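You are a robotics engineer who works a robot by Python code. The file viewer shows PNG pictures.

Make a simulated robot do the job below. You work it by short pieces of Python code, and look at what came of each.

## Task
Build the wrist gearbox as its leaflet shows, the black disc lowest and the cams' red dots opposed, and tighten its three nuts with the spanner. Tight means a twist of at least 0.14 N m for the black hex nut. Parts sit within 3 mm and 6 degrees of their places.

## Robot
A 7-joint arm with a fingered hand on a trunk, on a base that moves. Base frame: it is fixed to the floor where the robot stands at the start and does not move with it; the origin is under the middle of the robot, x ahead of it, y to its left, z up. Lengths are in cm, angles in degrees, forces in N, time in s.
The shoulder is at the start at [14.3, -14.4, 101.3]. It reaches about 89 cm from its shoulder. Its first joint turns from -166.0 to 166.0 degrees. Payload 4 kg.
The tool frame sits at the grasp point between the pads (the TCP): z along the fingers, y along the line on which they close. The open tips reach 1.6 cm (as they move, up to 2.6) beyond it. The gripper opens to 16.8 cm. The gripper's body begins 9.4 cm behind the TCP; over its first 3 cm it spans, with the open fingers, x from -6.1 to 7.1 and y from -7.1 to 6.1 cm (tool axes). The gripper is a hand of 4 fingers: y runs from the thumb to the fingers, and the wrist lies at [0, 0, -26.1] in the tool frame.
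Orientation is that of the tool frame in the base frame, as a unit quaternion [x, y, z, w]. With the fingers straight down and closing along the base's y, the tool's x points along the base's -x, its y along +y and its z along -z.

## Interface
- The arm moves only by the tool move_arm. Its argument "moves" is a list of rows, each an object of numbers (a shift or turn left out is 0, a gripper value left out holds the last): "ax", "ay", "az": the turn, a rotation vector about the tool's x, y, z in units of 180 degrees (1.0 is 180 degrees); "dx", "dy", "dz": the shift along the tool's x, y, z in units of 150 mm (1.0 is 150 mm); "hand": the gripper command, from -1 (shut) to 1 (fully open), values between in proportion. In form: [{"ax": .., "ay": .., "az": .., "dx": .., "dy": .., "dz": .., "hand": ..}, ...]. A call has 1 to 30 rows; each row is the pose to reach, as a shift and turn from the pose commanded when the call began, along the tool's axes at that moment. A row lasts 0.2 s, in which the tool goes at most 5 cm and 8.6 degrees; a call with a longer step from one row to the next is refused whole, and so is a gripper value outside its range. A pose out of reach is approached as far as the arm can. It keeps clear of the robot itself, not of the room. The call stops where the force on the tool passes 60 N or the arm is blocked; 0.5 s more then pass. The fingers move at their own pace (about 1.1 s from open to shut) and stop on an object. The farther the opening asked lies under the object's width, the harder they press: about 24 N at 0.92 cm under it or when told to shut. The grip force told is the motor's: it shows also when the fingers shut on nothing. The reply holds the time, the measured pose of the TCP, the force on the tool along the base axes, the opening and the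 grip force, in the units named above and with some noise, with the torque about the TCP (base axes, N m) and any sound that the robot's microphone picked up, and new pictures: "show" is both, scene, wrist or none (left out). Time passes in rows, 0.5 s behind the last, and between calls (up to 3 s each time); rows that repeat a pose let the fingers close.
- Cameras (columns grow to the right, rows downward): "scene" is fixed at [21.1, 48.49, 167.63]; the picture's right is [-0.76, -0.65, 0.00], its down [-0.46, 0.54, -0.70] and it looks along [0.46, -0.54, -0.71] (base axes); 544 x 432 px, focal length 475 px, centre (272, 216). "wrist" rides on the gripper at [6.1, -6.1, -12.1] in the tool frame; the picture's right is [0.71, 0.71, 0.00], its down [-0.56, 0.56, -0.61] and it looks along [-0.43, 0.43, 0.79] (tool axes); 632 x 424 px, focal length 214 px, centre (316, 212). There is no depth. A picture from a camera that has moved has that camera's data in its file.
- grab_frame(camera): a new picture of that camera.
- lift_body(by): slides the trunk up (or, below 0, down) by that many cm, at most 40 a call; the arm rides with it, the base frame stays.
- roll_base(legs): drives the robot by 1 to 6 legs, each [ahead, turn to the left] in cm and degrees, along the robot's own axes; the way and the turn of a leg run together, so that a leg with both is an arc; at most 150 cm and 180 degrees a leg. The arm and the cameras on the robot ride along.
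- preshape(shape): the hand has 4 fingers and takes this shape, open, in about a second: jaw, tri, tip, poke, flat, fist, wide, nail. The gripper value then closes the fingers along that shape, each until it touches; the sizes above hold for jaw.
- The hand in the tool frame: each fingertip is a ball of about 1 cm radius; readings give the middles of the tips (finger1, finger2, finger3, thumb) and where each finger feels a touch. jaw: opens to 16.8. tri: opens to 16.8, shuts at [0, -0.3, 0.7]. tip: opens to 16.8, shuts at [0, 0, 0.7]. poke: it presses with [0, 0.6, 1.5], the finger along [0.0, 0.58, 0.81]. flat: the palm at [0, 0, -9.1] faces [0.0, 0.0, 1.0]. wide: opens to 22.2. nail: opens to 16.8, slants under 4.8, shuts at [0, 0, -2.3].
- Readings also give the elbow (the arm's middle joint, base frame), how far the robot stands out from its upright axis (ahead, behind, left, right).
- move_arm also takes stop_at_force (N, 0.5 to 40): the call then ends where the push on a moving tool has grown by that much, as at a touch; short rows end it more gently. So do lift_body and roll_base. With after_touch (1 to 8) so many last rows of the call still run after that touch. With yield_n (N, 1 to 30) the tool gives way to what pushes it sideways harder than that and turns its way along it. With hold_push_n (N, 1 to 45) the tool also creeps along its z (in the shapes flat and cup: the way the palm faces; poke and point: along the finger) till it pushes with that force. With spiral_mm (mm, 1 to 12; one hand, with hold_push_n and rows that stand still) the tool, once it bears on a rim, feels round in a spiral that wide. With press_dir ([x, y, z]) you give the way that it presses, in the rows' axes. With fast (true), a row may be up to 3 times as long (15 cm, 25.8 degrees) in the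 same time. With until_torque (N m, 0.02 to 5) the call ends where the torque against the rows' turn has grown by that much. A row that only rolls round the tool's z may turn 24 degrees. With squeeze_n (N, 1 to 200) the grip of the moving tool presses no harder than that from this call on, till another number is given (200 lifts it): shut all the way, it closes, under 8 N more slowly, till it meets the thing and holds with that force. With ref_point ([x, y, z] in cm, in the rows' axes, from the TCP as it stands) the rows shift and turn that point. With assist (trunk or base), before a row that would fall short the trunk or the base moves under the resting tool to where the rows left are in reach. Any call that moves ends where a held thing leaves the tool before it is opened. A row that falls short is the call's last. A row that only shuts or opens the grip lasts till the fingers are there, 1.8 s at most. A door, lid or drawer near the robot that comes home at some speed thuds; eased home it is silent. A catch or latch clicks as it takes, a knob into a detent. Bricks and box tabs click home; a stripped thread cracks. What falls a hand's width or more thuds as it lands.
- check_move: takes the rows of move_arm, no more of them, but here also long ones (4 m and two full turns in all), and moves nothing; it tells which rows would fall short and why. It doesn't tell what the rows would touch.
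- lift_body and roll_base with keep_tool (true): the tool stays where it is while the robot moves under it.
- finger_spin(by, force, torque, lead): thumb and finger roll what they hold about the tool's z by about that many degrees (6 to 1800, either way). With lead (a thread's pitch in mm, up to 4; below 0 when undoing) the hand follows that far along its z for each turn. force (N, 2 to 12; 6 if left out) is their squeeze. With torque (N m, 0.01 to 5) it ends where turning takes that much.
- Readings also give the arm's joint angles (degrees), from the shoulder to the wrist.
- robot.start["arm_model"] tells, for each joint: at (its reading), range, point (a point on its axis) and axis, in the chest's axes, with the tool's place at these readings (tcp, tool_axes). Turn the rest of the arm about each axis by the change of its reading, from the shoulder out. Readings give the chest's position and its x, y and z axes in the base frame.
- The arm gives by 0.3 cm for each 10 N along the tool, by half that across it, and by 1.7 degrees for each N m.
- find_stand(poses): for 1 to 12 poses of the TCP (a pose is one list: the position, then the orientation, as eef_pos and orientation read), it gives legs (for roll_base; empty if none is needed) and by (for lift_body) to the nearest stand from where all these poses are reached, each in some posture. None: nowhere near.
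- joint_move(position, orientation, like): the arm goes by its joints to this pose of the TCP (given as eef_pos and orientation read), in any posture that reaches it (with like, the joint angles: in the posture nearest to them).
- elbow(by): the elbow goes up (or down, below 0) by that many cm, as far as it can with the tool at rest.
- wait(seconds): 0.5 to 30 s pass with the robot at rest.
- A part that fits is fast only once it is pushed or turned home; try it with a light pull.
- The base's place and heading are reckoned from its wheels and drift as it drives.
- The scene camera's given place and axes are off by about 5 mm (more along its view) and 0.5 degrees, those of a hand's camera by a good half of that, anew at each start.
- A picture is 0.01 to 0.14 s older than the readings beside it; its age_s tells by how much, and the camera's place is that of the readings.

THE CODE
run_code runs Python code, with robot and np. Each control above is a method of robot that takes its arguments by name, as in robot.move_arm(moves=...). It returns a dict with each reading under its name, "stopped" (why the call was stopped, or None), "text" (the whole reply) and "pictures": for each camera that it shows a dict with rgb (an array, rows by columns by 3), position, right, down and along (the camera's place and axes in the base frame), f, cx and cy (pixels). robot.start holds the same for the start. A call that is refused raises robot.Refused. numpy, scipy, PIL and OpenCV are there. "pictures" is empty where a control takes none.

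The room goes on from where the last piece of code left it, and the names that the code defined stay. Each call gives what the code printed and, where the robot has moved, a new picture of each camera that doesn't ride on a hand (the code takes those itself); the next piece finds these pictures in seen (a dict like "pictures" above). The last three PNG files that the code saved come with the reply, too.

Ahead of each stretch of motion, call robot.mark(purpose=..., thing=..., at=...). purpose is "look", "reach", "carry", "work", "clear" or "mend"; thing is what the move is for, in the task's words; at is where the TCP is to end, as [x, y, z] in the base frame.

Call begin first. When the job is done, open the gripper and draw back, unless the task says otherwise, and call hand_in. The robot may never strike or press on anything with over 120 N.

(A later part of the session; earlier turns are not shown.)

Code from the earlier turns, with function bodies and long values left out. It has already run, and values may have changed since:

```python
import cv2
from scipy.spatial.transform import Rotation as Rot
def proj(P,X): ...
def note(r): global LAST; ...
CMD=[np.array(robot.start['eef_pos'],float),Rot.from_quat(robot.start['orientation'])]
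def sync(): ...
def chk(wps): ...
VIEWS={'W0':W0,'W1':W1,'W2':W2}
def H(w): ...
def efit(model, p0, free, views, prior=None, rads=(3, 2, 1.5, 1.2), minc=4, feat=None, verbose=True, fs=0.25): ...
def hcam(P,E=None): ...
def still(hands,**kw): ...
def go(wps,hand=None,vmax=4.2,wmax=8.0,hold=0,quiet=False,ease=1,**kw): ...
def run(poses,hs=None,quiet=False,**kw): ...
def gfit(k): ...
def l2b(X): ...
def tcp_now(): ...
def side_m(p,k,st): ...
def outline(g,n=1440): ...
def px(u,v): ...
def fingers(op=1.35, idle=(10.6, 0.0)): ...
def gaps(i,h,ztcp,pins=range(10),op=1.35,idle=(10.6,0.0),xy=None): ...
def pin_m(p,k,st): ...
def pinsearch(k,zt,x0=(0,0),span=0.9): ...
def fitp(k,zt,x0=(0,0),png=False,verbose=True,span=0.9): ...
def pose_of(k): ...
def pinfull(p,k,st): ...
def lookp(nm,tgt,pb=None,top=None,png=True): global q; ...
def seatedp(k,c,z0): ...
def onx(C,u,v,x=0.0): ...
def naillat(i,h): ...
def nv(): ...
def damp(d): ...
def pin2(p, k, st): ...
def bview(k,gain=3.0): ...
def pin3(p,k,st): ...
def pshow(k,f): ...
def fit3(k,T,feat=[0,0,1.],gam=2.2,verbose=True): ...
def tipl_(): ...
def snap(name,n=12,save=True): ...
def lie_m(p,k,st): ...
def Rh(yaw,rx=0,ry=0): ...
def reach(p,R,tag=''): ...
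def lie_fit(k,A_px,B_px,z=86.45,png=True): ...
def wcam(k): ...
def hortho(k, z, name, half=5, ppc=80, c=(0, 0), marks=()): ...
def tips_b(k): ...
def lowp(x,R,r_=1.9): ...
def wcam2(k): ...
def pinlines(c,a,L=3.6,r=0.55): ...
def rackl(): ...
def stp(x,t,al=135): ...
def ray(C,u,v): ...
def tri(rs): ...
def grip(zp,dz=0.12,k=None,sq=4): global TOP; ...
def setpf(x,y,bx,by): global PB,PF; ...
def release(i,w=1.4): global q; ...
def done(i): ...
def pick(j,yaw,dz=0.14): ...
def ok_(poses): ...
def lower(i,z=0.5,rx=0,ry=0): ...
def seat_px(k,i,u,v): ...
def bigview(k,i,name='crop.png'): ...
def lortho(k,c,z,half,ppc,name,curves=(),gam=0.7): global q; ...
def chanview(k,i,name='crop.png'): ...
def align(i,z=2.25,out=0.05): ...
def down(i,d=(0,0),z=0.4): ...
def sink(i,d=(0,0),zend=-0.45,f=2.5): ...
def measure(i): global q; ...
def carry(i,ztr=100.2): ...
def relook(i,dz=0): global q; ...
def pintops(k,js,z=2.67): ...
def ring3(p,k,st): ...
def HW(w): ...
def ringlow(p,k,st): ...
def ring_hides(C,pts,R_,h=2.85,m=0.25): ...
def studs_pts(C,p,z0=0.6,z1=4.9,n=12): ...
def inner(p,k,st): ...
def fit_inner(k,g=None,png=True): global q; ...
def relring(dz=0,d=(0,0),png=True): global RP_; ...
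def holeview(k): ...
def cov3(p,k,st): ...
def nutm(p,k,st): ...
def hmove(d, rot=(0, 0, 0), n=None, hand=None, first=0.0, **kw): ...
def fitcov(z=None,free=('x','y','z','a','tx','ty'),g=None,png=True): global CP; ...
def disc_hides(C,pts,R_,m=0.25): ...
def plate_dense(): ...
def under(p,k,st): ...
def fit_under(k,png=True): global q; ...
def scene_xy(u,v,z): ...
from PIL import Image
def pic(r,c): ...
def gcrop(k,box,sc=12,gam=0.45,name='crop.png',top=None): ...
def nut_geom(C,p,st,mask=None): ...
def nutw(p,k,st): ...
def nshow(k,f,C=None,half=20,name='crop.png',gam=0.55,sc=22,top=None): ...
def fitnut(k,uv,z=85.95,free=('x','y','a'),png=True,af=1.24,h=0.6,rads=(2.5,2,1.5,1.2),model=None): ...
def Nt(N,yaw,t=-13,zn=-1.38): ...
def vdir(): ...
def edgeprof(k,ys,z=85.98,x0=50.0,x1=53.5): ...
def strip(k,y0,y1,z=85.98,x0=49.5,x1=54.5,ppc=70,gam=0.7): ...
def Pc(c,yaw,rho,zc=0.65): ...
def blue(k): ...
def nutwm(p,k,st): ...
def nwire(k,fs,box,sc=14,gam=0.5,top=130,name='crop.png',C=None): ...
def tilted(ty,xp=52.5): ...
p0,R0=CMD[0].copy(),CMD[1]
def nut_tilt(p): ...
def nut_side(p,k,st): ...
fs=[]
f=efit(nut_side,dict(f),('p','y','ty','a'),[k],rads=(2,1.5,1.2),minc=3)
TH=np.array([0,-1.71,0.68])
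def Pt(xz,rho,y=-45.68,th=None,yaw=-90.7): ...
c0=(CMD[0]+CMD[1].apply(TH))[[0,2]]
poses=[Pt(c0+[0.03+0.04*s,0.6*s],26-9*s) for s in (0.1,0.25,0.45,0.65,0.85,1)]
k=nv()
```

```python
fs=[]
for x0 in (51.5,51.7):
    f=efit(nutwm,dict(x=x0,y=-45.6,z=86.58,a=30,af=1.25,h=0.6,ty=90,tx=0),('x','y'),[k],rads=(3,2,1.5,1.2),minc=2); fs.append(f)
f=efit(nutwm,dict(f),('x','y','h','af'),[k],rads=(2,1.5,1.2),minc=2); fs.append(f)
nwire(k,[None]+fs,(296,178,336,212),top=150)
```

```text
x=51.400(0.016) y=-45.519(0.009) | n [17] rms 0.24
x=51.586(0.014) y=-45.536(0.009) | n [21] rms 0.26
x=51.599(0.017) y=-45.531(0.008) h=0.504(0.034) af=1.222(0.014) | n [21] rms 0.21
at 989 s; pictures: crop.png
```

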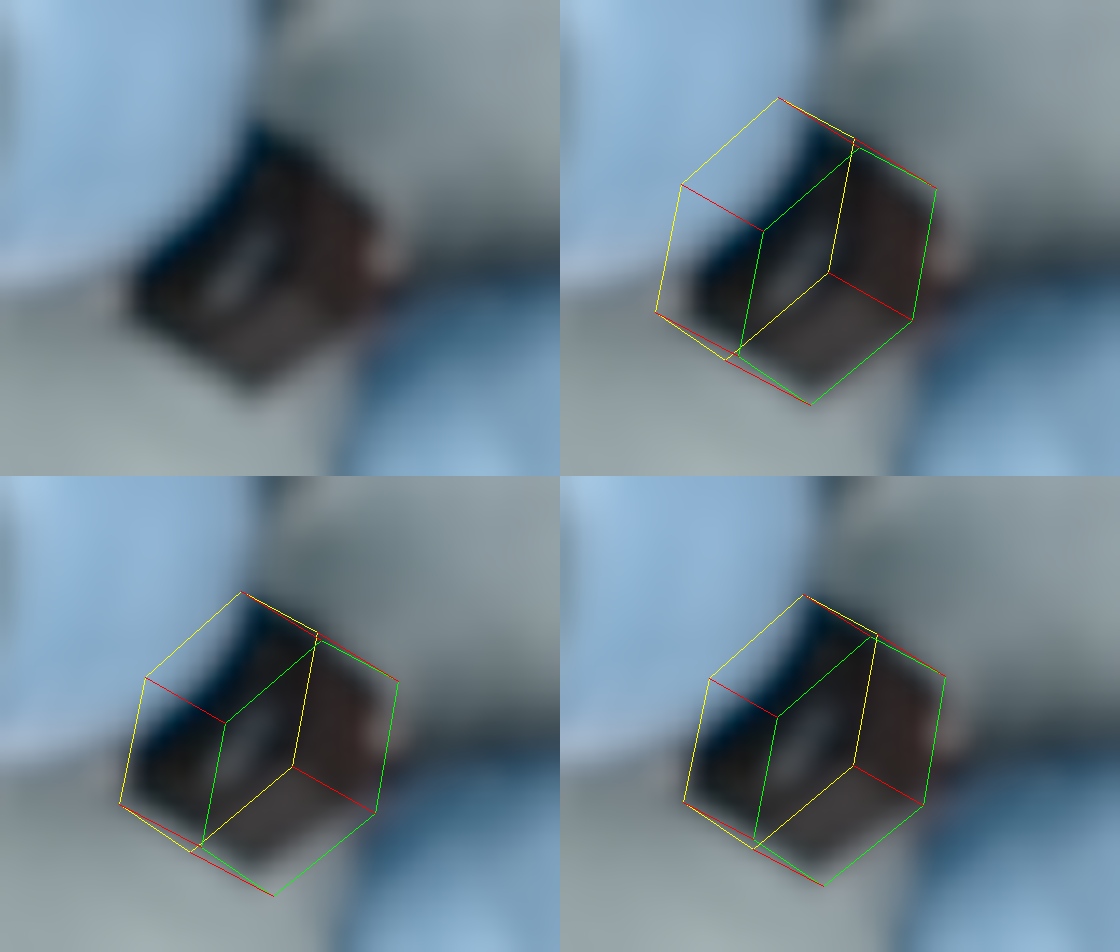

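```python
p0,R0=CMD[0].copy(),CMD[1]
TH2=np.array([0,-2.68,0.68])
poses=[(p0,R0),(p0+[0,0,0.1],R0)]
for xz,rho in (((49.6,86.3),12),((49.8,86.9),6),((50.15,87.3),1),((50.6,87.35),0),((50.95,87.35),0),((51.3,87.35),0),((51.6,87.4),0),((51.7,87.7),0),((51.5,88.6),0)):
    poses.append(Pt(xz,rho,th=TH2))
r=run(poses,hs=[H(3.5)]*len(poses))
k=nv(); snap(k,n=20,save=False); print(tips_b(k)[[1,3]])
gcrop(k,(266,130,366,220),10,0.7,top=170)
```

```text
t 992.1 pos [54.26, -45.72, 89.14] yaw -90.6 tilt 0.4 F [0.0, -0.2, -0.5] T [0.0, -0.03, -0.03] w 3.52 ff 0.1 stop None q [91.5, -41.9, 7.9, 129.8, 0.3, 42.1, -47.4]
    joints allow a turn about the tool's z of: [240.0, -130.0]
    stops so far: 2, the hardest at 87 N
   tips [[12.36, 0.01, -1.29], [-0.01, 2.71, 0.65], [-12.28, 0.03, -1.22], [-0.03, -2.73, 0.7]]
[[ 56.97 -45.78  88.46]
 [ 51.53 -45.73  88.4 ]]
at 992 s; pictures: scene, crop.png
```

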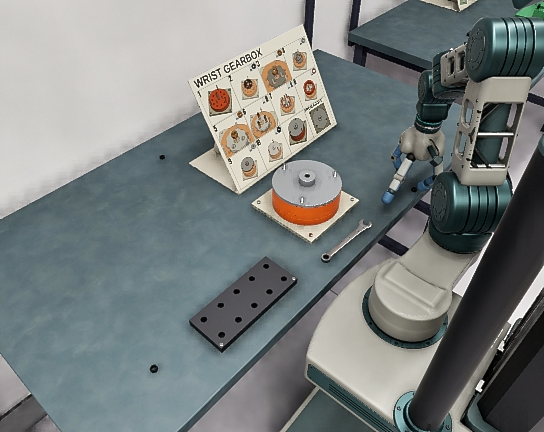

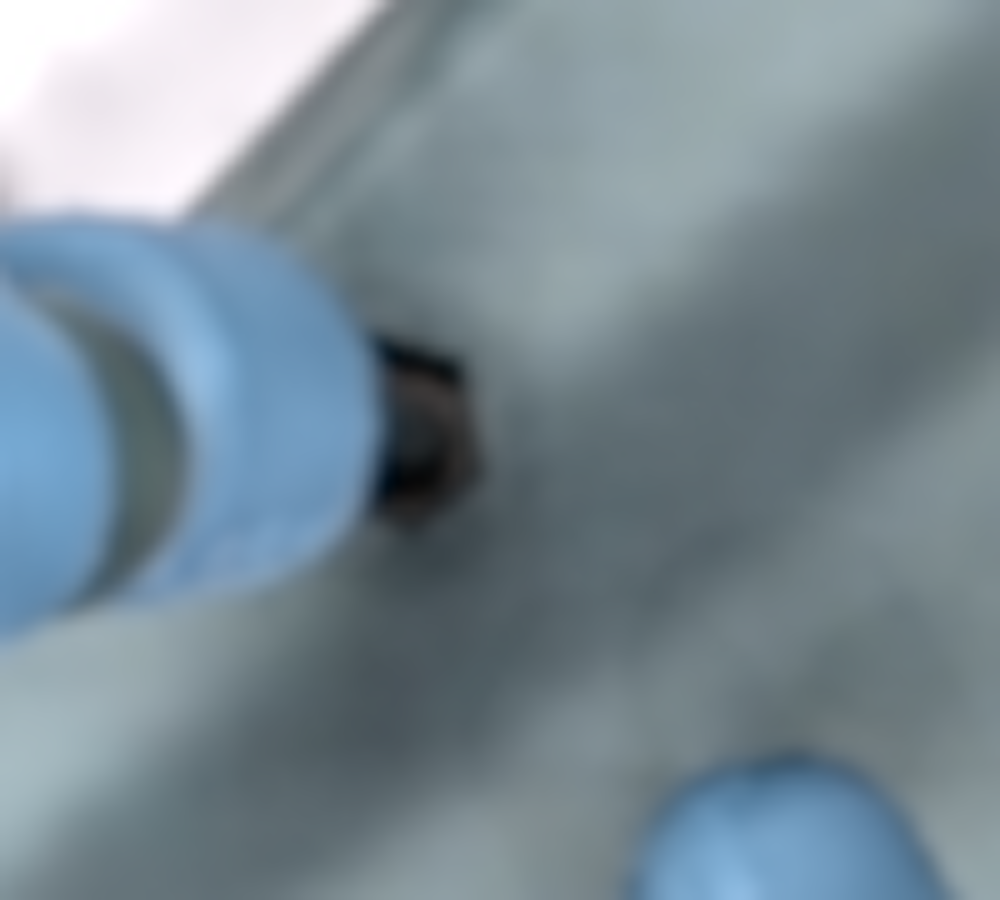

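```python
f=fitnut(k,(307,174),z=85.95,h=0.53,af=1.23,model=nutwm)
for kk in ('W486','W487'):
    print(VIEWS[kk]['rd']['fingertips'],VIEWS[kk]['rd'].get('touch'))
for kk,Pv in VIEWS.items():
    rd=Pv.get('rd')
    if rd and rd.get('shape')=='nail' and rd.get('touch'): print(kk, rd['grip_width'], rd['finger_force'], rd['fingertips'][1],rd['fingertips'][3], rd['touch'])
```

```text
x=53.143(0.012) y=-45.751(0.014) a=-35.955(2.645) | n [14] rms 0.19
x=53.143(0.012) y=-45.751(0.014) a=24.053(2.620) | n [14] rms 0.19
x=53.143(0.012) y=-45.751(0.014) a=24.044(2.641) | n [14] rms 0.19
[[12.42, 0.13, -1.29], [0.04, 2.18, -2.43], [-12.46, -0.04, -1.2], [-0.08, -2.06, -2.29]] [None, [0.57, 1.71, -1.34], None, [0.57, -1.69, -1.25]]
[[11.4, 0.05, -0.33], [-0.05, 1.37, -2.48], [-11.19, -0.04, -0.43], [0.01, -1.2, -2.49]] [None, [0.08, 0.71, -1.99], None, [0.03, -0.57, -1.96]]
W81 3.98 0.1 [0.05, 2.92, -2.44] [0.02, -2.91, -2.32] [[12.48, -0.02, -0.5], None, None, None]
W82 3.98 0.2 [0.05, 2.92, -2.44] [0.02, -2.91, -2.32] [[12.4, -0.03, -0.48], None, [-12.43, -0.01, -0.68], None]
W353 2.43 0.0 [0.02, 2.07, -2.45] [-0.04, -2.14, -2.36] [None, [0.65, 1.71, -1.35], None, [0.59, -1.74, -1.4]]
W354 0.83 4.5 [0.03, 1.23, -2.48] [0.05, -1.29, -2.33] [[9.18, -0.49, -2.58], [0.01, 0.46, -2.05], [-11.44, -0.02, 0.24], [0.02, -0.54, -2.08]]
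W355 0.47 5.0 [0.07, 1.02, -2.5] [-0.03, -1.07, -2.47] [[9.07, -0.52, -1.73], [0.56, 0.32, -1.6], [-9.64, 0.45, -0.98], [0.64, -0.47, -1.47]]
W356 0.1 5.2 [0.04, 0.79, -2.5] [0.01, -0.82, -2.41] [[8.89, -0.51, -1.34], None, [-9.73, 0.35, -0.54], None]
W486 2.43 0.1 [0.04, 2.18, -2.43] [-0.08, -2.06, -2.29] [None, [0.57, 1.71, -1.34], None, [0.57, -1.69, -1.25]]
W487 0.98 5.0 [-0.05, 1.37, -2.48] [0.01, -1.2, -2.49] [None, [0.08, 0.71, -1.99], None, [0.03, -0.57, -1.96]]
at 992 s; pictures: crop.png
```

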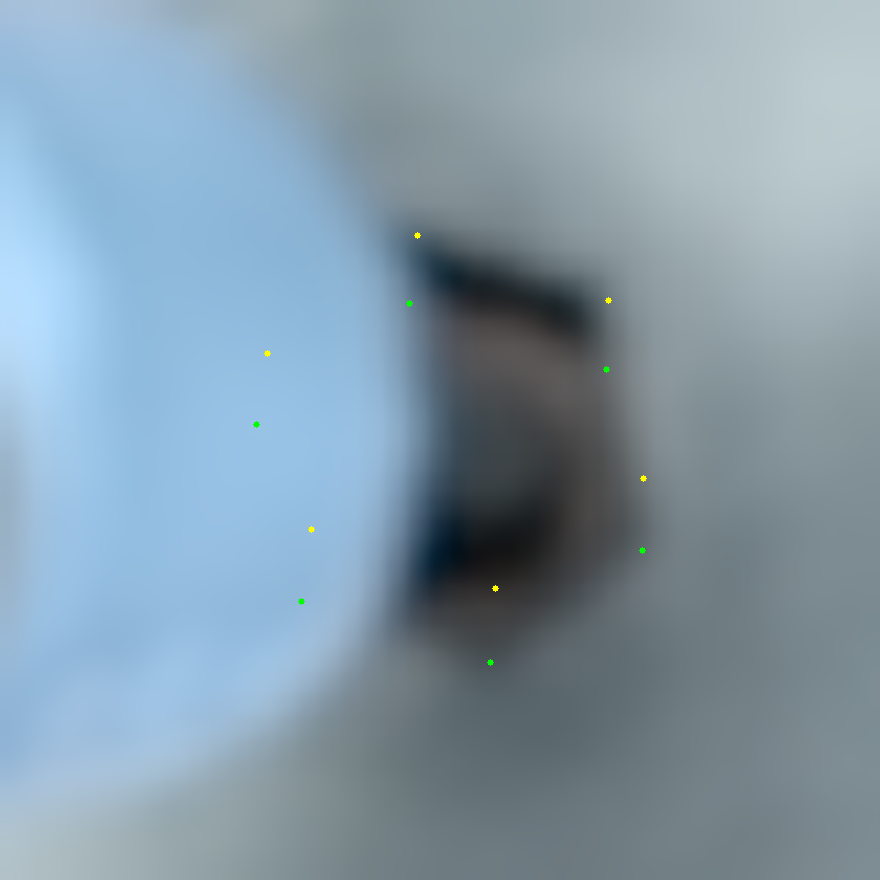

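```python
robot.mark(purpose='reach', thing='black hex nut', at=[53.3,-45.85,84.8])
sync(); p0=CMD[0].copy()
print(ok_([Nt([53.14,-45.75,88.3],-36,-8),Nt([53.14,-45.75,86.0],-36,-8)]))
pT=np.array([53.4,-45.85,91.5])
poses=[]
ss=[0.06,0.2,0.35,0.5,0.65,0.8,0.93,1]
for s in ss: poses.append((p0+(pT-p0)*min(1,s*1.5),Rh(-90.6+54.6*s,0,-8*s)))
r=run(poses,hs=[H(3.5+13.3*s) for s in ss],quiet=True)
r=robot.preshape(shape='nail'); note(r)
k=nv(); snap(k,n=16,save=False)
uv=proj(wcam(k),np.array([[53.14,-45.75,86.2]]))[0]
f=fitnut(k,uv,z=85.95,h=0.53,af=1.23)
```

```text
True
x=53.112(0.008) y=-45.779(0.007) a=-33.360(2.023) | n [30] rms 0.09
x=53.111(0.010) y=-45.775(0.008) a=17.661(1.876) | n [30] rms 0.23
x=53.112(0.008) y=-45.779(0.007) a=26.580(2.023) | n [30] rms 0.09
at 995 s; pictures: scene, crop.png
```

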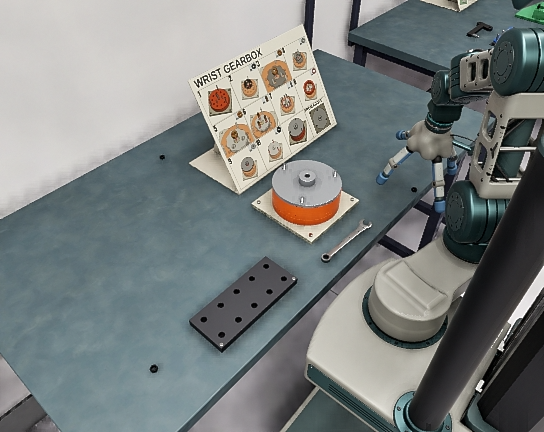

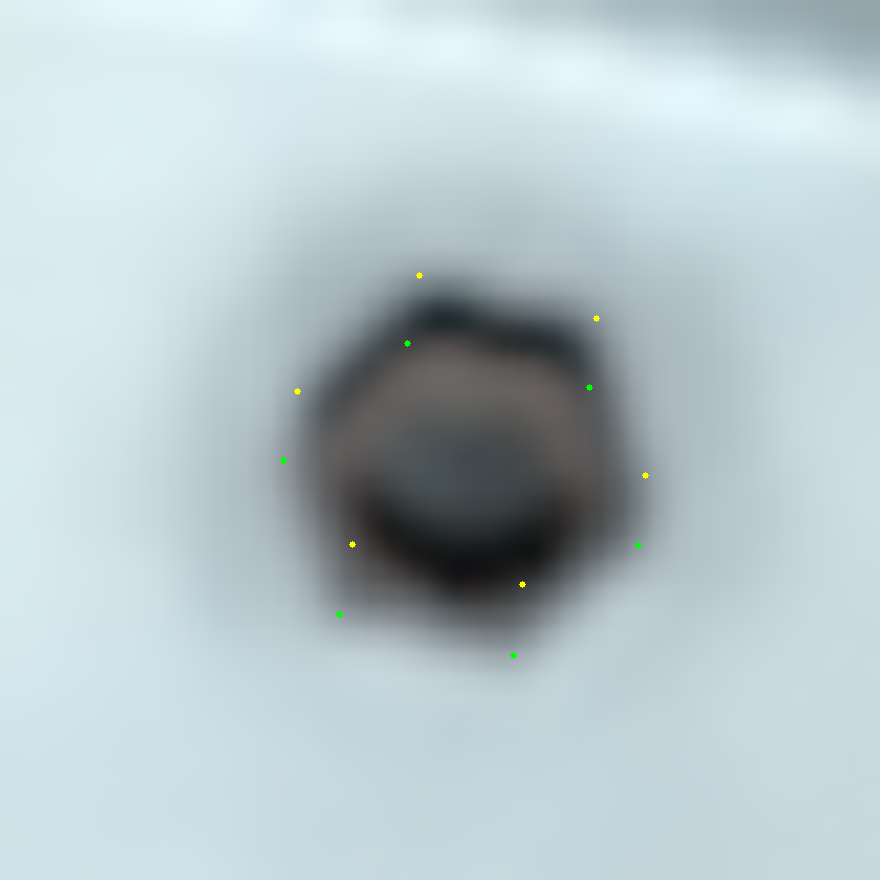

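```python
sync(); p0=CMD[0].copy()
pT,RT=Nt([53.13,-45.79,87.4],-33.5,-8)
ss=[0.03,0.08,0.17,0.3,0.46,0.63,0.8,0.93,1,1]
poses=[(p0+(pT-p0)*s,Rh(-36+2.5*s,0,-8)) for s in ss]
r=run(poses,hs=[H(2.0)]*len(poses))
k=nv(); snap(k,n=16,save=False); gcrop(k,(266,160,366,250),10,0.6)
uv=proj(wcam(k),np.array([[53.11,-45.78,86.2]]))[0]
f=efit(nutwm,dict(x=53.11,y=-45.78,z=85.95,a=-33,af=1.23,h=0.53),('x','y'),[k],rads=(2.5,2,1.5,1.2),minc=2)
pp,RR=pose_of(k); print('nail mid', pp+RR@np.array([0,0,1.45]), CMD[0], pp)
```

```text
t 997.6 pos [53.32, -45.94, 86.06] yaw -33.7 tilt 7.5 F [0.5, 1.0, -0.3] T [0.03, 0.0, 0.01] w 2.24 ff 0.5 stop None q [102.2, -52.9, 10.9, 134.7, -1.9, 27.2, -103.0]
    joints allow a turn about the tool's z of: [300.0, -70.0]
    stops so far: 2, the hardest at 87 N
   tips [[12.36, 0.01, -1.29], [0.04, 2.18, -2.27], [-12.28, 0.03, -1.22], [0.03, -1.96, -2.32]]
x=53.035(0.010) y=-45.673(0.008) | n [20] rms 0.19
nail mid [ 53.16 -45.79  87.48] [ 53.29 -45.9   86.03] [ 53.33 -45.9   86.04]
at 998 s; pictures: scene, crop.png
```

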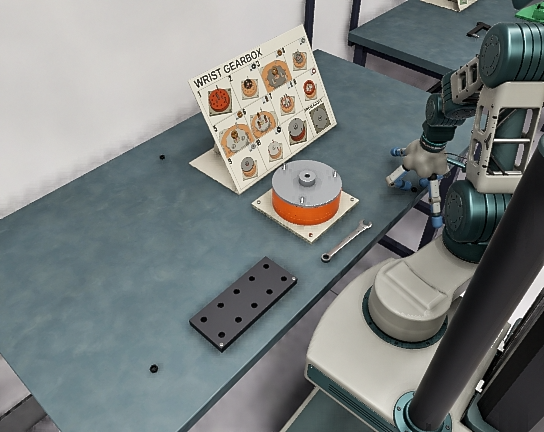

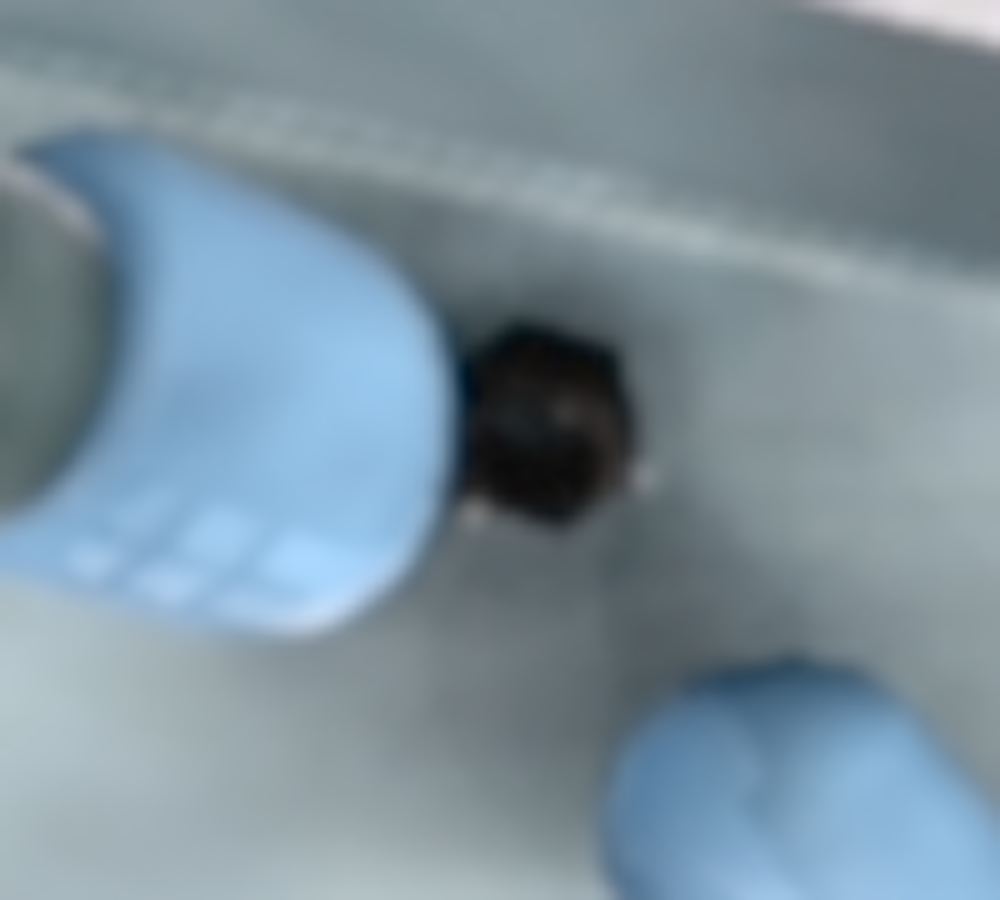

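```python
p0,R0=CMD[0].copy(),CMD[1]
poses=[(p0+np.array(d),R0) for d in ([-0.04,0.04,-0.3],[-0.07,0.07,-0.7],[-0.07,0.07,-1.05],[-0.07,0.07,-1.2])]
r=run(poses,hs=[H(2.0)]*len(poses),quiet=True)
r=still([H(2.0)]*3,hold_push_n=3,press_dir=vdir())
r=still([-1]*5,hold_push_n=3,press_dir=vdir(),squeeze_n=2)
k=nv(); snap(k,n=16,save=False); gcrop(k,(276,180,356,260),12,0.6); print(VIEWS[k]['rd']['fingertips'],pose_of(k)[0])
```

```text
t 999.7 pos [53.19, -45.68, 84.66] yaw -33.7 tilt 7.5 F [0.5, 0.6, 3.0] T [0.02, 0.02, 0.03] w 2.0 ff 0.1 stop None q [102.2, -52.8, 13.1, 135.6, -1.9, 24.1, -103.2]
    mean force: [0.03, -0.02, 0.42]
    touch: [-, [0.59, 1.41, -1.4], -, [0.62, -1.45, -1.38]]
    joints allow a turn about the tool's z of: [300.0, -70.0]
    stops so far: 2, the hardest at 87 N
t 1000.9 pos [53.23, -45.71, 84.62] yaw -33.7 tilt 7.4 F [-0.1, -0.4, 0.9] T [0.06, 0.04, 0.0] w 0.95 ff 1.6 stop None q [102.1, -52.8, 13.2, 135.5, -1.9, 24.0, -103.2]
    mean force: [-0.04, 0.01, 2.61]
    touch: [-, [0.09, 0.75, -1.91], -, [0.05, -0.76, -1.9]]
    joints allow a turn about the tool's z of: [300.0, -70.0]
    stops so far: 2, the hardest at 87 N
[[11.86, -0.08, -0.9], [0.03, 1.42, -2.47], [-12.11, 0.07, -1.0], [0.02, -1.43, -2.37]] [ 53.24 -45.7   84.65]
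at 1001 s; pictures: scene, crop.png
```

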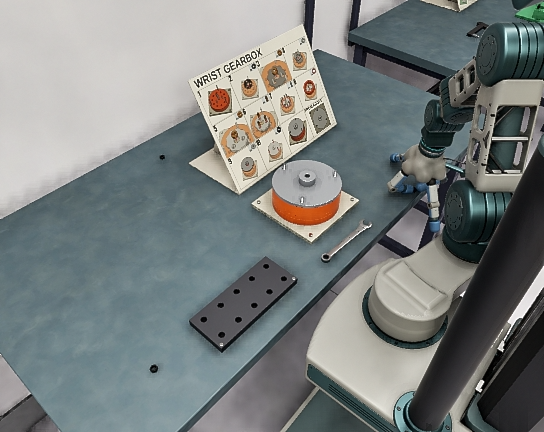

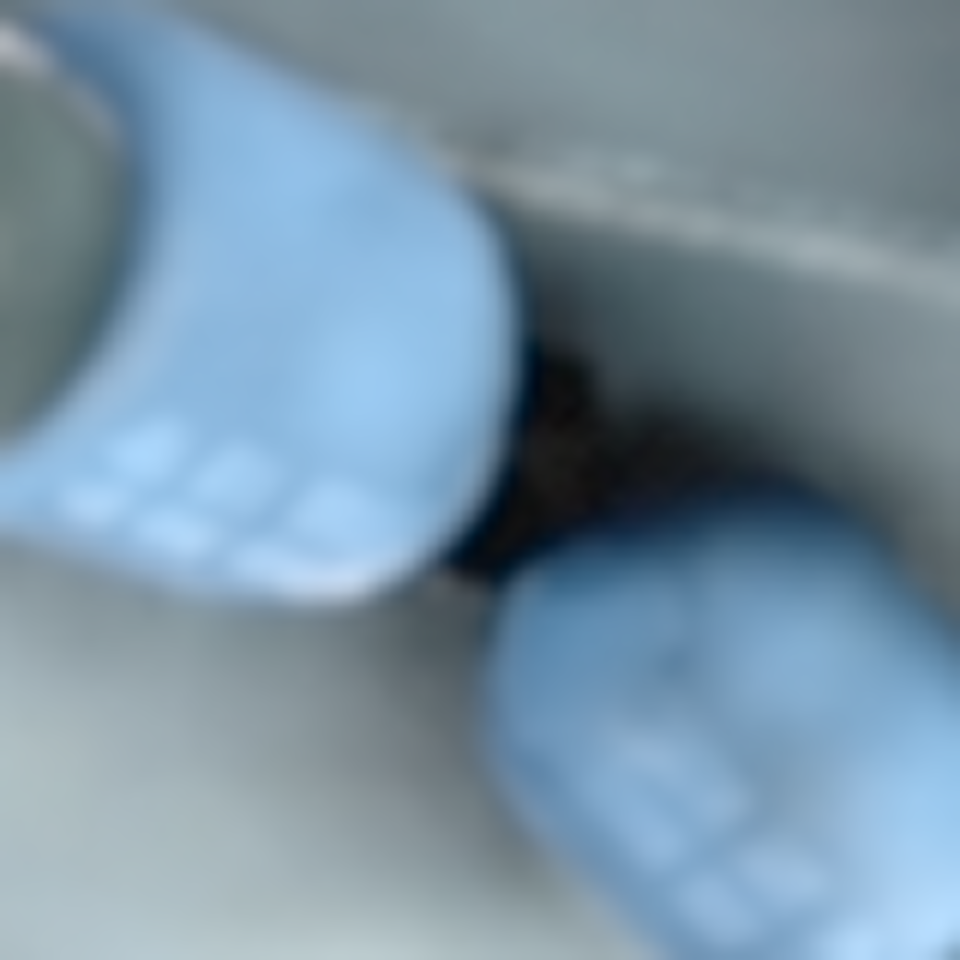

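```python
robot.mark(purpose='carry', thing='black hex nut', at=[53.3,-45.75,86.0])
sync(); p0,R0=CMD[0].copy(),CMD[1]
for i,d in enumerate((0.07,0.13,0.19)):
    r=run([(p0+[0,0,d],R0)]*3,hs=[-1]*3,quiet=True)
    print(d, r['eef_pos'][2], 'w',r['grip_width'],'ff',r['finger_force'],'F',r['ft_force'], r['fingertips'][1],r['fingertips'][3], r.get('touch'), r['stopped'])
    if r['stopped']: break
k=nv(); snap(k,n=16,save=False); gcrop(k,(276,180,356,260),12,0.6); print(pose_of(k)[0])
```

```text
0.07 84.63 w 0.95 ff 2.2 F [0.1, 0.3, 0.3] [0.03, 1.42, -2.47] [0.02, -1.43, -2.37] [None, [0.01, 0.65, -2.0], None, [-0.02, -0.59, -1.99]] None
0.13 84.78 w 0.95 ff 2.0 F [-1.2, -0.6, 0.0] [0.03, 1.42, -2.47] [0.02, -1.43, -2.37] [None, [0.09, 0.71, -1.93], None, [0.11, -0.55, -1.89]] None
0.19 84.78 w 0.95 ff 1.9 F [-0.5, 0.9, 0.1] [0.03, 1.42, -2.47] [0.02, -1.43, -2.37] [None, [0.1, 0.73, -1.84], None, [0.1, -0.74, -1.92]] None
[ 53.07 -45.68  84.69]
at 1003 s; pictures: scene, crop.png
```

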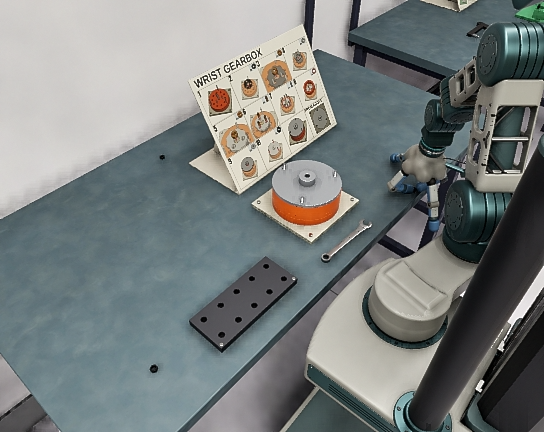

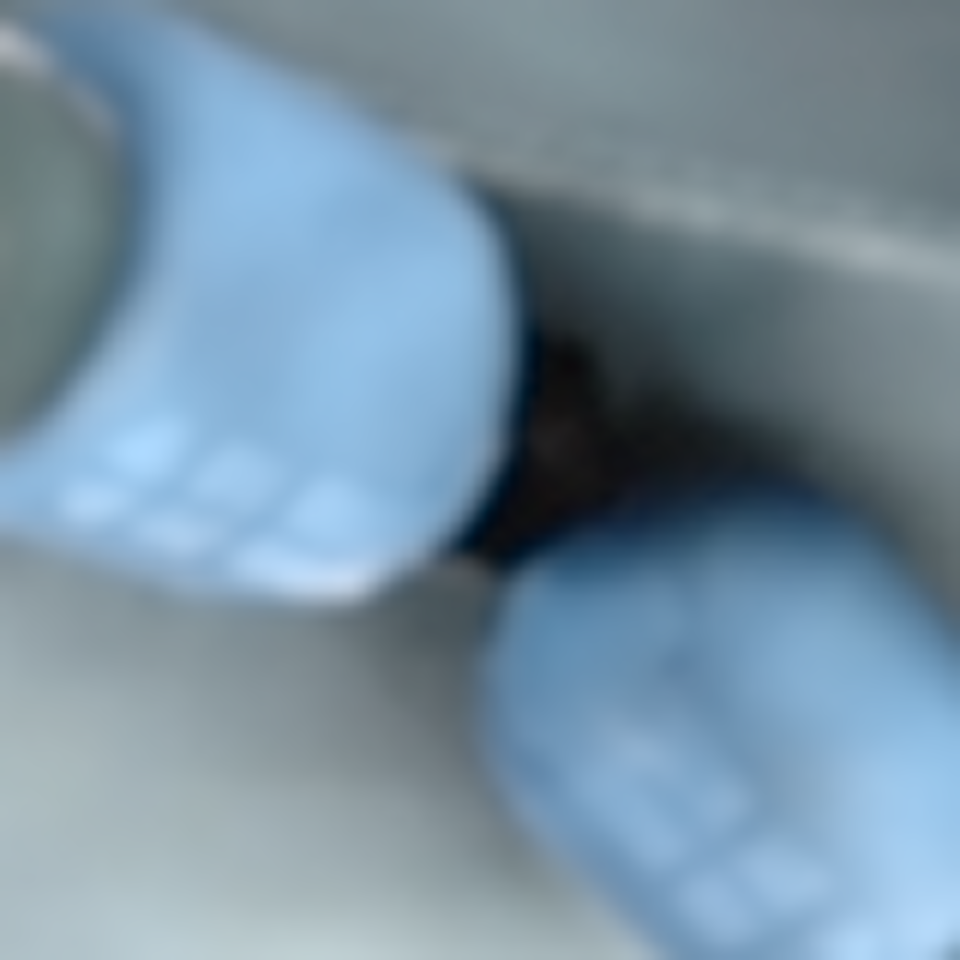

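```python
for i,d in enumerate((0.3,0.5,0.8)):
    r=run([(p0+[0,0,d],R0)]*2,hs=[-1]*2,quiet=True)
    print(d, r['eef_pos'][2], 'w',r['grip_width'],'ff',r['finger_force'],'F',r['ft_force'], r['fingertips'][1],r['fingertips'][3], r.get('touch'), r['stopped'])
    if r['stopped'] or r['grip_width']<0.85: break
k=nv(); snap(k,n=16,save=False); gcrop(k,(276,180,356,260),12,0.6); print(pose_of(k)[0])
```

```text
0.3 84.91 w 0.94 ff 2.2 F [0.4, 0.5, 1.1] [-0.03, 1.23, -2.42] [0.02, -1.43, -2.37] None None
t 1004.5 pos [53.11, -45.78, 85.24] yaw -33.7 tilt 7.6 F [-0.6, -0.4, 2.8] T [0.03, -0.03, -0.03] w 0.16 ff 2.0 stop stopped in row 2: the held thing left the tool; the commanded pose is now the measured one q [102.2, -52.8, 12.2, 135.4, -1.9, 25.1, -103.2]
    touch: [-, [0.15, 0.74, -1.23], -, [0.08, -0.59, -1.33]]
    joints allow a turn about the tool's z of: [300.0, -70.0]
    stops so far: 2, the hardest at 87 N
    stopped in row 2: the held thing left the tool; the commanded pose is now the measured one
   tips [[12.36, -0.01, -1.32], [0.0, 1.21, -2.17], [-12.4, 0.03, -1.25], [0.0, -1.12, -2.27]]
0.5 85.24 w 0.16 ff 2.0 F [-0.6, -0.4, 2.8] [0.0, 1.21, -2.17] [0.0, -1.12, -2.27] [None, [0.15, 0.74, -1.23], None, [0.08, -0.59, -1.33]] stopped in row 2: the held thing left the tool; the commanded pose is now the measured one
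[ 53.1  -45.77  85.2 ]
at 1004 s; pictures: scene, crop.png
```

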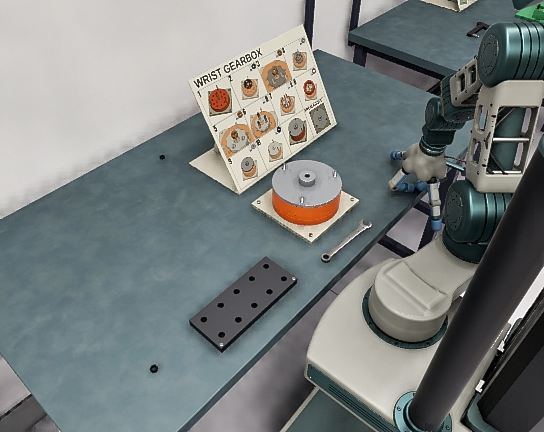

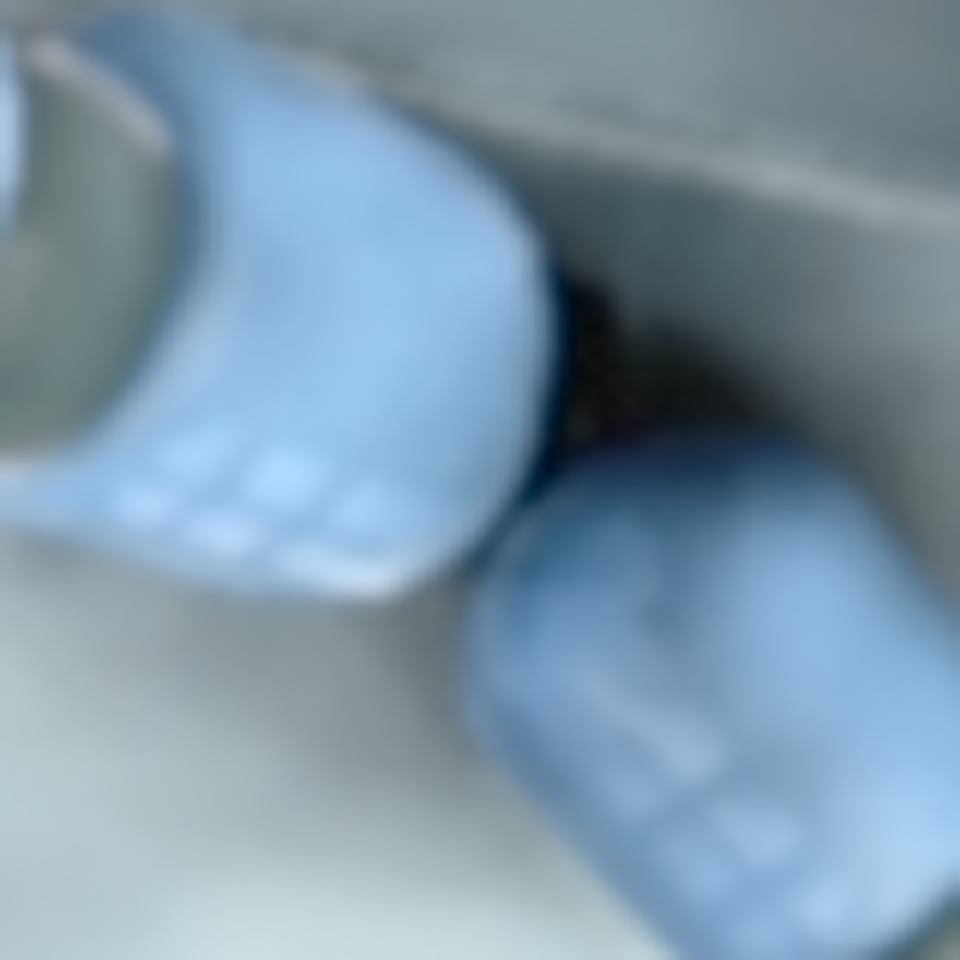

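```python
sync(); p0,R0=CMD[0].copy(),CMD[1]
print(VIEWS[k]['rd']['fingertips'],VIEWS[k]['rd'].get('touch'))
for i,d in enumerate((0.15,0.35,0.7,1.2)):
    r=run([(p0+[0,0,d],R0)]*2,hs=[-1]*2,quiet=True)
    print(d, r['eef_pos'][2], 'w',r['grip_width'],'ff',r['finger_force'],'F',r['ft_force'], r['fingertips'][1],r['fingertips'][3], r.get('touch'), r['stopped'])
    if r['stopped'] or not r.get('touch'): break
k=nv(); snap(k,n=16,save=False); gcrop(k,(276,180,356,260),12,0.6); print(pose_of(k)[0])
```

```text
[[12.36, -0.01, -1.32], [0.0, 1.21, -2.17], [-12.4, 0.03, -1.25], [0.0, -1.12, -2.27]] [None, [0.15, 0.74, -1.23], None, [0.08, -0.59, -1.33]]
0.15 85.2 w 0.56 ff 1.9 F [0.7, -0.3, 0.0] [-0.05, 1.23, -2.41] [0.05, -1.18, -2.43] [None, [0.04, 0.68, -1.42], None, [0.03, -0.55, -1.52]] None
0.35 85.4 w 0.56 ff 2.0 F [0.2, -1.0, -0.1] [-0.05, 1.23, -2.41] [0.05, -1.18, -2.43] [None, [0.1, 0.78, -1.52], None, [0.03, -0.59, -1.5]] None
0.7 85.9 w 0.56 ff 1.7 F [-0.2, -0.2, -0.5] [-0.05, 1.23, -2.41] [0.05, -1.18, -2.43] [None, [0.04, 0.71, -1.56], None, [0.08, -0.58, -1.48]] None
1.2 86.29 w 0.56 ff 2.8 F [0.5, 1.5, -0.6] [-0.05, 1.23, -2.41] [0.05, -1.18, -2.43] [None, [0.14, 0.64, -1.53], None, [0.07, -0.69, -1.49]] None
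[ 53.26 -45.75  86.25]
at 1007 s; pictures: scene, crop.png
```

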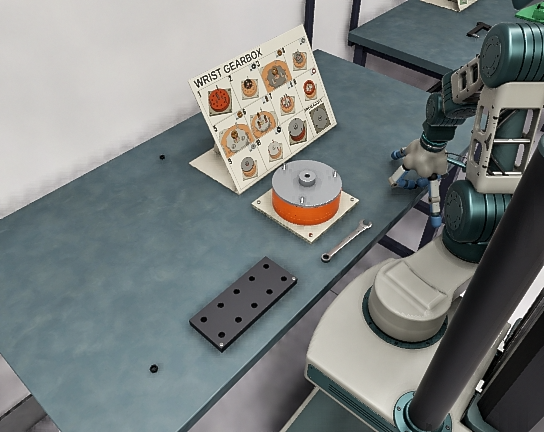

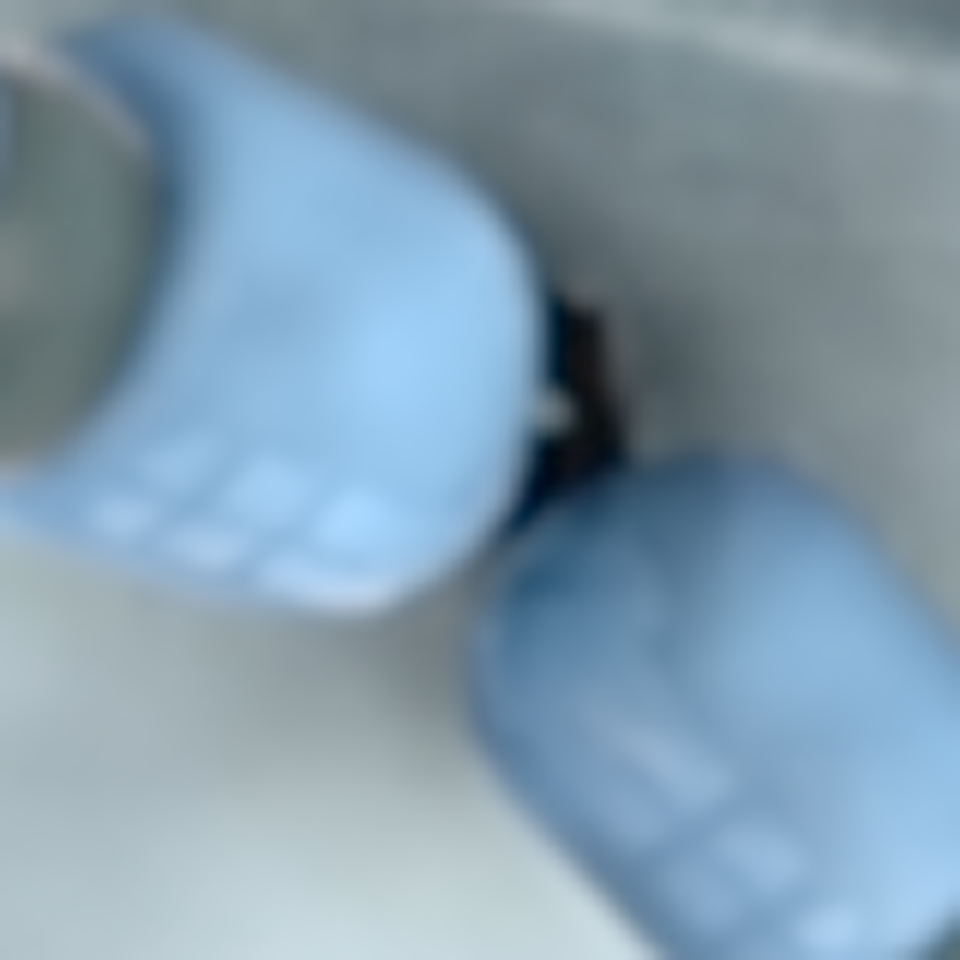

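```python
snap(k,n=60,save=False)
pp,RR=pose_of(k)
def held_nut(dx,ztop,tilt,yaw=-33.6,dy=0.03,h=0.53):
    # nut top centre at hand (dx,dy,ztop up); tilt about the pinch axis (deg, same sense as Rh's ry), 0 = level
    top=pp+RR@np.array([dx,dy,ztop]); ax=Rot.from_euler('z',yaw,degrees=True).apply([0,1,0])*tilt
    n_=Rot.from_rotvec(np.radians(ax)).apply([0,0,1]); c=top-h*n_
    return dict(x=c[0],y=c[1],z=c[2],a=yaw,af=1.23,h=h,tx=ax[0],ty=ax[1])
nwire(k,[None,held_nut(-0.08,1.58,0),held_nut(-0.08,1.58,-8),held_nut(-0.08,1.58,-25)],(304,196,344,230),top=110)
```

```text
at 1007 s; pictures: crop.png
```

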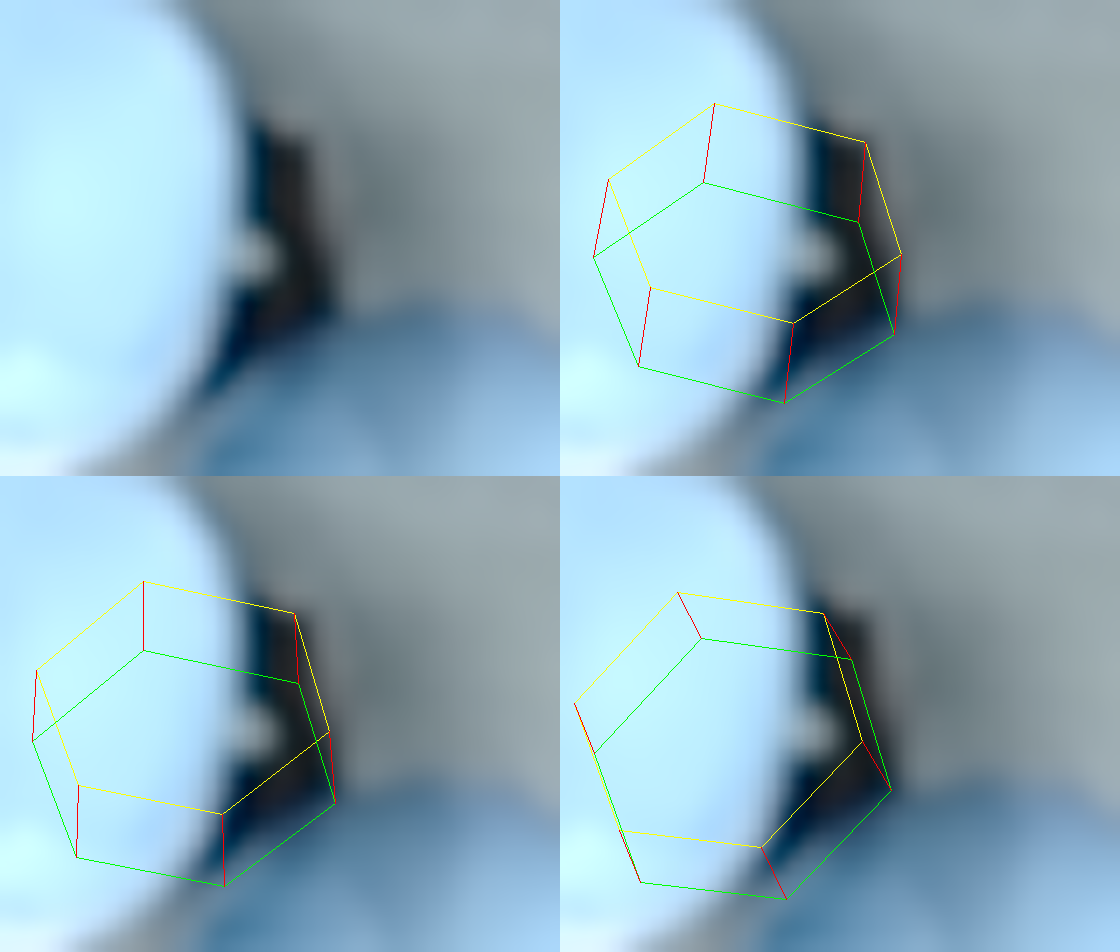

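```python
from scipy.ndimage import gaussian_filter
from scipy.optimize import least_squares
def nut_cover(C,c_top,Rn,box,af=1.23,h=0.53,rh=0.35,ss=4):
    us=(np.arange((box[2]-box[0])*ss)+0.5)/ss-0.5+box[0]; vs=(np.arange((box[3]-box[1])*ss)+0.5)/ss-0.5+box[1]
    U,V=np.meshgrid(us,vs)
    d=(U-C['cx'])[...,None]/C['f']*np.array(C['right'])+(V-C['cy'])[...,None]/C['f']*np.array(C['down'])+np.array(C['along'])
    o=Rn.T@(np.array(C['position'])-c_top); d=d@Rn
    sd=[];hd=[]
    for z in np.linspace(0,-h,7):
        t=(z-o[2])/d[...,2]; X=o[0]+t*d[...,0]; Y=o[1]+t*d[...,1]
        hx=np.max([np.abs(X*np.cos(a)+Y*np.sin(a)) for a in np.radians([30,90,150])],0)-af/2
        sd.append(np.maximum(hx,rh-np.hypot(X,Y)))
    s=np.min(sd,0); return np.clip(0.5-s/0.02,0,1)
def held_fit(k,p0,free,box=(304,196,344,232),sig=0.95,png=True,prior={},ss=4):
    P=VIEWS[k]; C=hcam(P); im=P['rgb'][box[1]:box[3],box[0]:box[2]].astype(float)
    bl=((im[...,2]-im[...,0])>0.30*im[...,2])&(im[...,2]>30)
    ok=~(cv2.dilate(bl.astype(np.uint8),np.ones((3,3),np.uint8))>0)
    g=im[...,0]
    def model(p):
        Rn=(Rot.from_euler('y',p['t'],degrees=True)*Rot.from_euler('x',p.get('rx',0),degrees=True)*Rot.from_euler('z',p['a'],degrees=True)).as_matrix()
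        cv_=nut_cover(C,np.array([p['x'],p['y'],p['z']]),Rn,box,rh=p['rh'],af=p['af'],ss=ss)
        return gaussian_filter(cv_,sig*ss).reshape(box[3]-box[1],ss,box[2]-box[0],ss).mean((1,3))
    near=gaussian_filter(model(p0),2.0)>0.03; m=ok&near
    vv,uu=np.mgrid[:g.shape[0],:g.shape[1]]
    def res(x):
        p=dict(p0); p.update(zip(free,x)); c=model(p)[m]
        A=np.c_[c,(1-c),(1-c)*(uu[m]-uu[m].mean()),(1-c)*(vv[m]-vv[m].mean())]
        co=np.linalg.lstsq(A,g[m],rcond=None)[0]; res.co=co
        return np.r_[(A@co-g[m])/4,[(p[n]-mu)/s for n,(mu,s) in prior.items()]]
    sc=[1 if n in('t','a','rx') else 0.02 for n in free]
    sol=least_squares(res,[p0[n] for n in free],x_scale=sc,diff_step=None,jac=lambda x:np.array([(res(x+np.eye(len(x))[i]*sc[i]*0.5)-res(x-np.eye(len(x))[i]*sc[i]*0.5))/sc[i] for i in range(len(x))]).T)
    p=dict(p0); p.update(zip(free,sol.x)); cov=np.linalg.pinv(sol.jac.T@sol.jac); res(sol.x)
    print(' '.join('%s=%.3f(%.3f)'%(n,p[n],np.sqrt(cov[i,i])) for i,n in enumerate(free)),'n',m.sum(),'rms %.2f'%(4*np.sqrt(np.mean(sol.fun**2))))
    if png:
        c=model(p); co=res.co; mod=co[0]*c+(1-c)*(co[1]+co[2]*(uu-uu[m].mean())+co[3]*(vv-vv[m].mean()))
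        o=np.hstack([g*np.where(m,1,0.6),np.where(m,mod,g*0.6)]); o=np.clip(o/70,0,1)**0.7*255
        Image.fromarray(cv2.resize(o,None,fx=14,fy=14,interpolation=cv2.INTER_NEAREST).astype(np.uint8)).save('crop.png')
    return p
for t0 in (8,-8):
    hn=held_fit(k,dict(x=-0.15,y=0.03,z=1.6,t=t0,a=0,rh=0.35,af=1.23),('x','y','z','t','a','rh'),prior=dict(y=(0.03,0.04),z=(1.6,0.05),a=(0,2),rh=(0.35,0.03)))
```

```text
x=-0.160(0.041) y=0.015(0.026) z=1.588(0.042) t=-7.640(6.454) a=-1.576(1.911) rh=0.351(0.030) n 150 rms 1.38
x=-0.164(0.044) y=0.016(0.027) z=1.592(0.042) t=-7.722(6.057) a=-1.282(1.827) rh=0.351(0.030) n 132 rms 1.37
at 1007 s; pictures: crop.png
```

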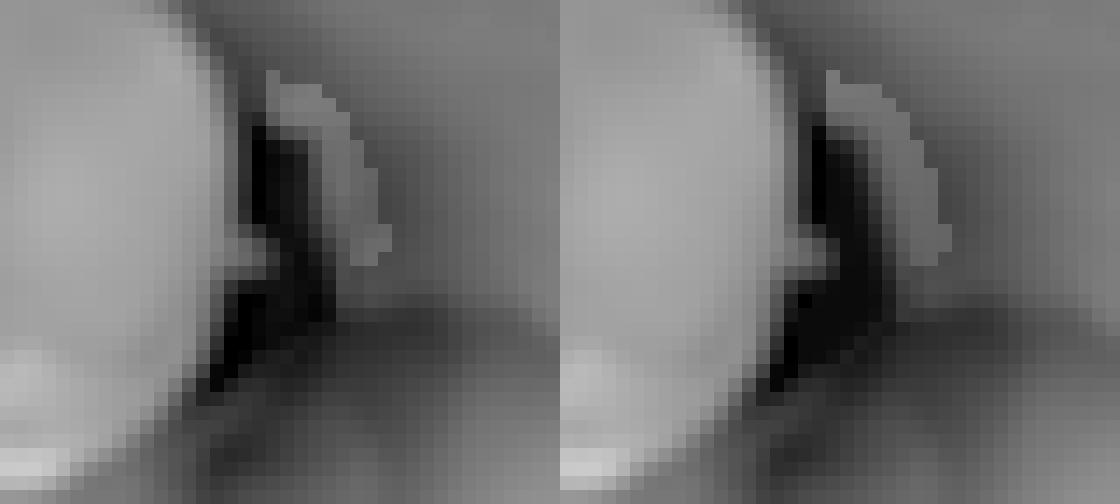

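```python
robot.mark(purpose='carry', thing='black hex nut', at=[67.1,-28.9,94.2])
SC=[l2b(np.array([7.17*np.cos(np.radians(a)),7.17*np.sin(np.radians(a)),5.35])) for a in (90,210,330)]
print(np.round(SC,2))
p0=CMD[0].copy()
wps=[(np.array([55.5,-44.5,92.0]),Rh(-30,0,-5)),(np.array([60,-40,98.0]),Rh(-15,0,0)),(np.array([66.0,-30.3,98.3]),Rh(0)),(np.array([67.15,-28.95,96.3]),Rh(0))]
chk(wps)
r=go(wps,hand=-1,vmax=2.2,wmax=5)
k=nv(); snap(k,n=30,save=False); P=VIEWS[k]
Image.fromarray(np.uint8(P['rgb'].clip(0,255))).resize((1264,848),Image.LANCZOS).save('w.png')
gcrop(k,(276,160,356,240),12,0.8)
```

```text
[[ 77.82 -22.84  95.17]
 [ 67.14 -16.5   95.17]
 [ 66.99 -28.92  95.17]]
every row is in reach
fingertips at the last pose, as now bent (base frame): [[55.2, -29.0, 97.0], [67.2, -27.7, 98.5], [78.8, -28.9, 96.7], [67.2, -30.1, 98.5]]
t 1010.5 pos [67.32, -29.1, 96.3] yaw 0.1 tilt 0.1 F [0.1, 0.0, -0.3] T [-0.02, 0.02, -0.04] w 0.5 ff 1.6 stop None q [76.8, -64.0, -1.7, 124.5, -0.1, 57.2, -101.1]
    touch: [-, [0.0, 0.57, -1.48], -, [0.16, -0.76, -1.36]]
    joints allow a turn about the tool's z of: [290.0, -70.0]
    stops so far: 2, the hardest at 87 N
at 1011 s; pictures: scene, w.png, crop.png
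```

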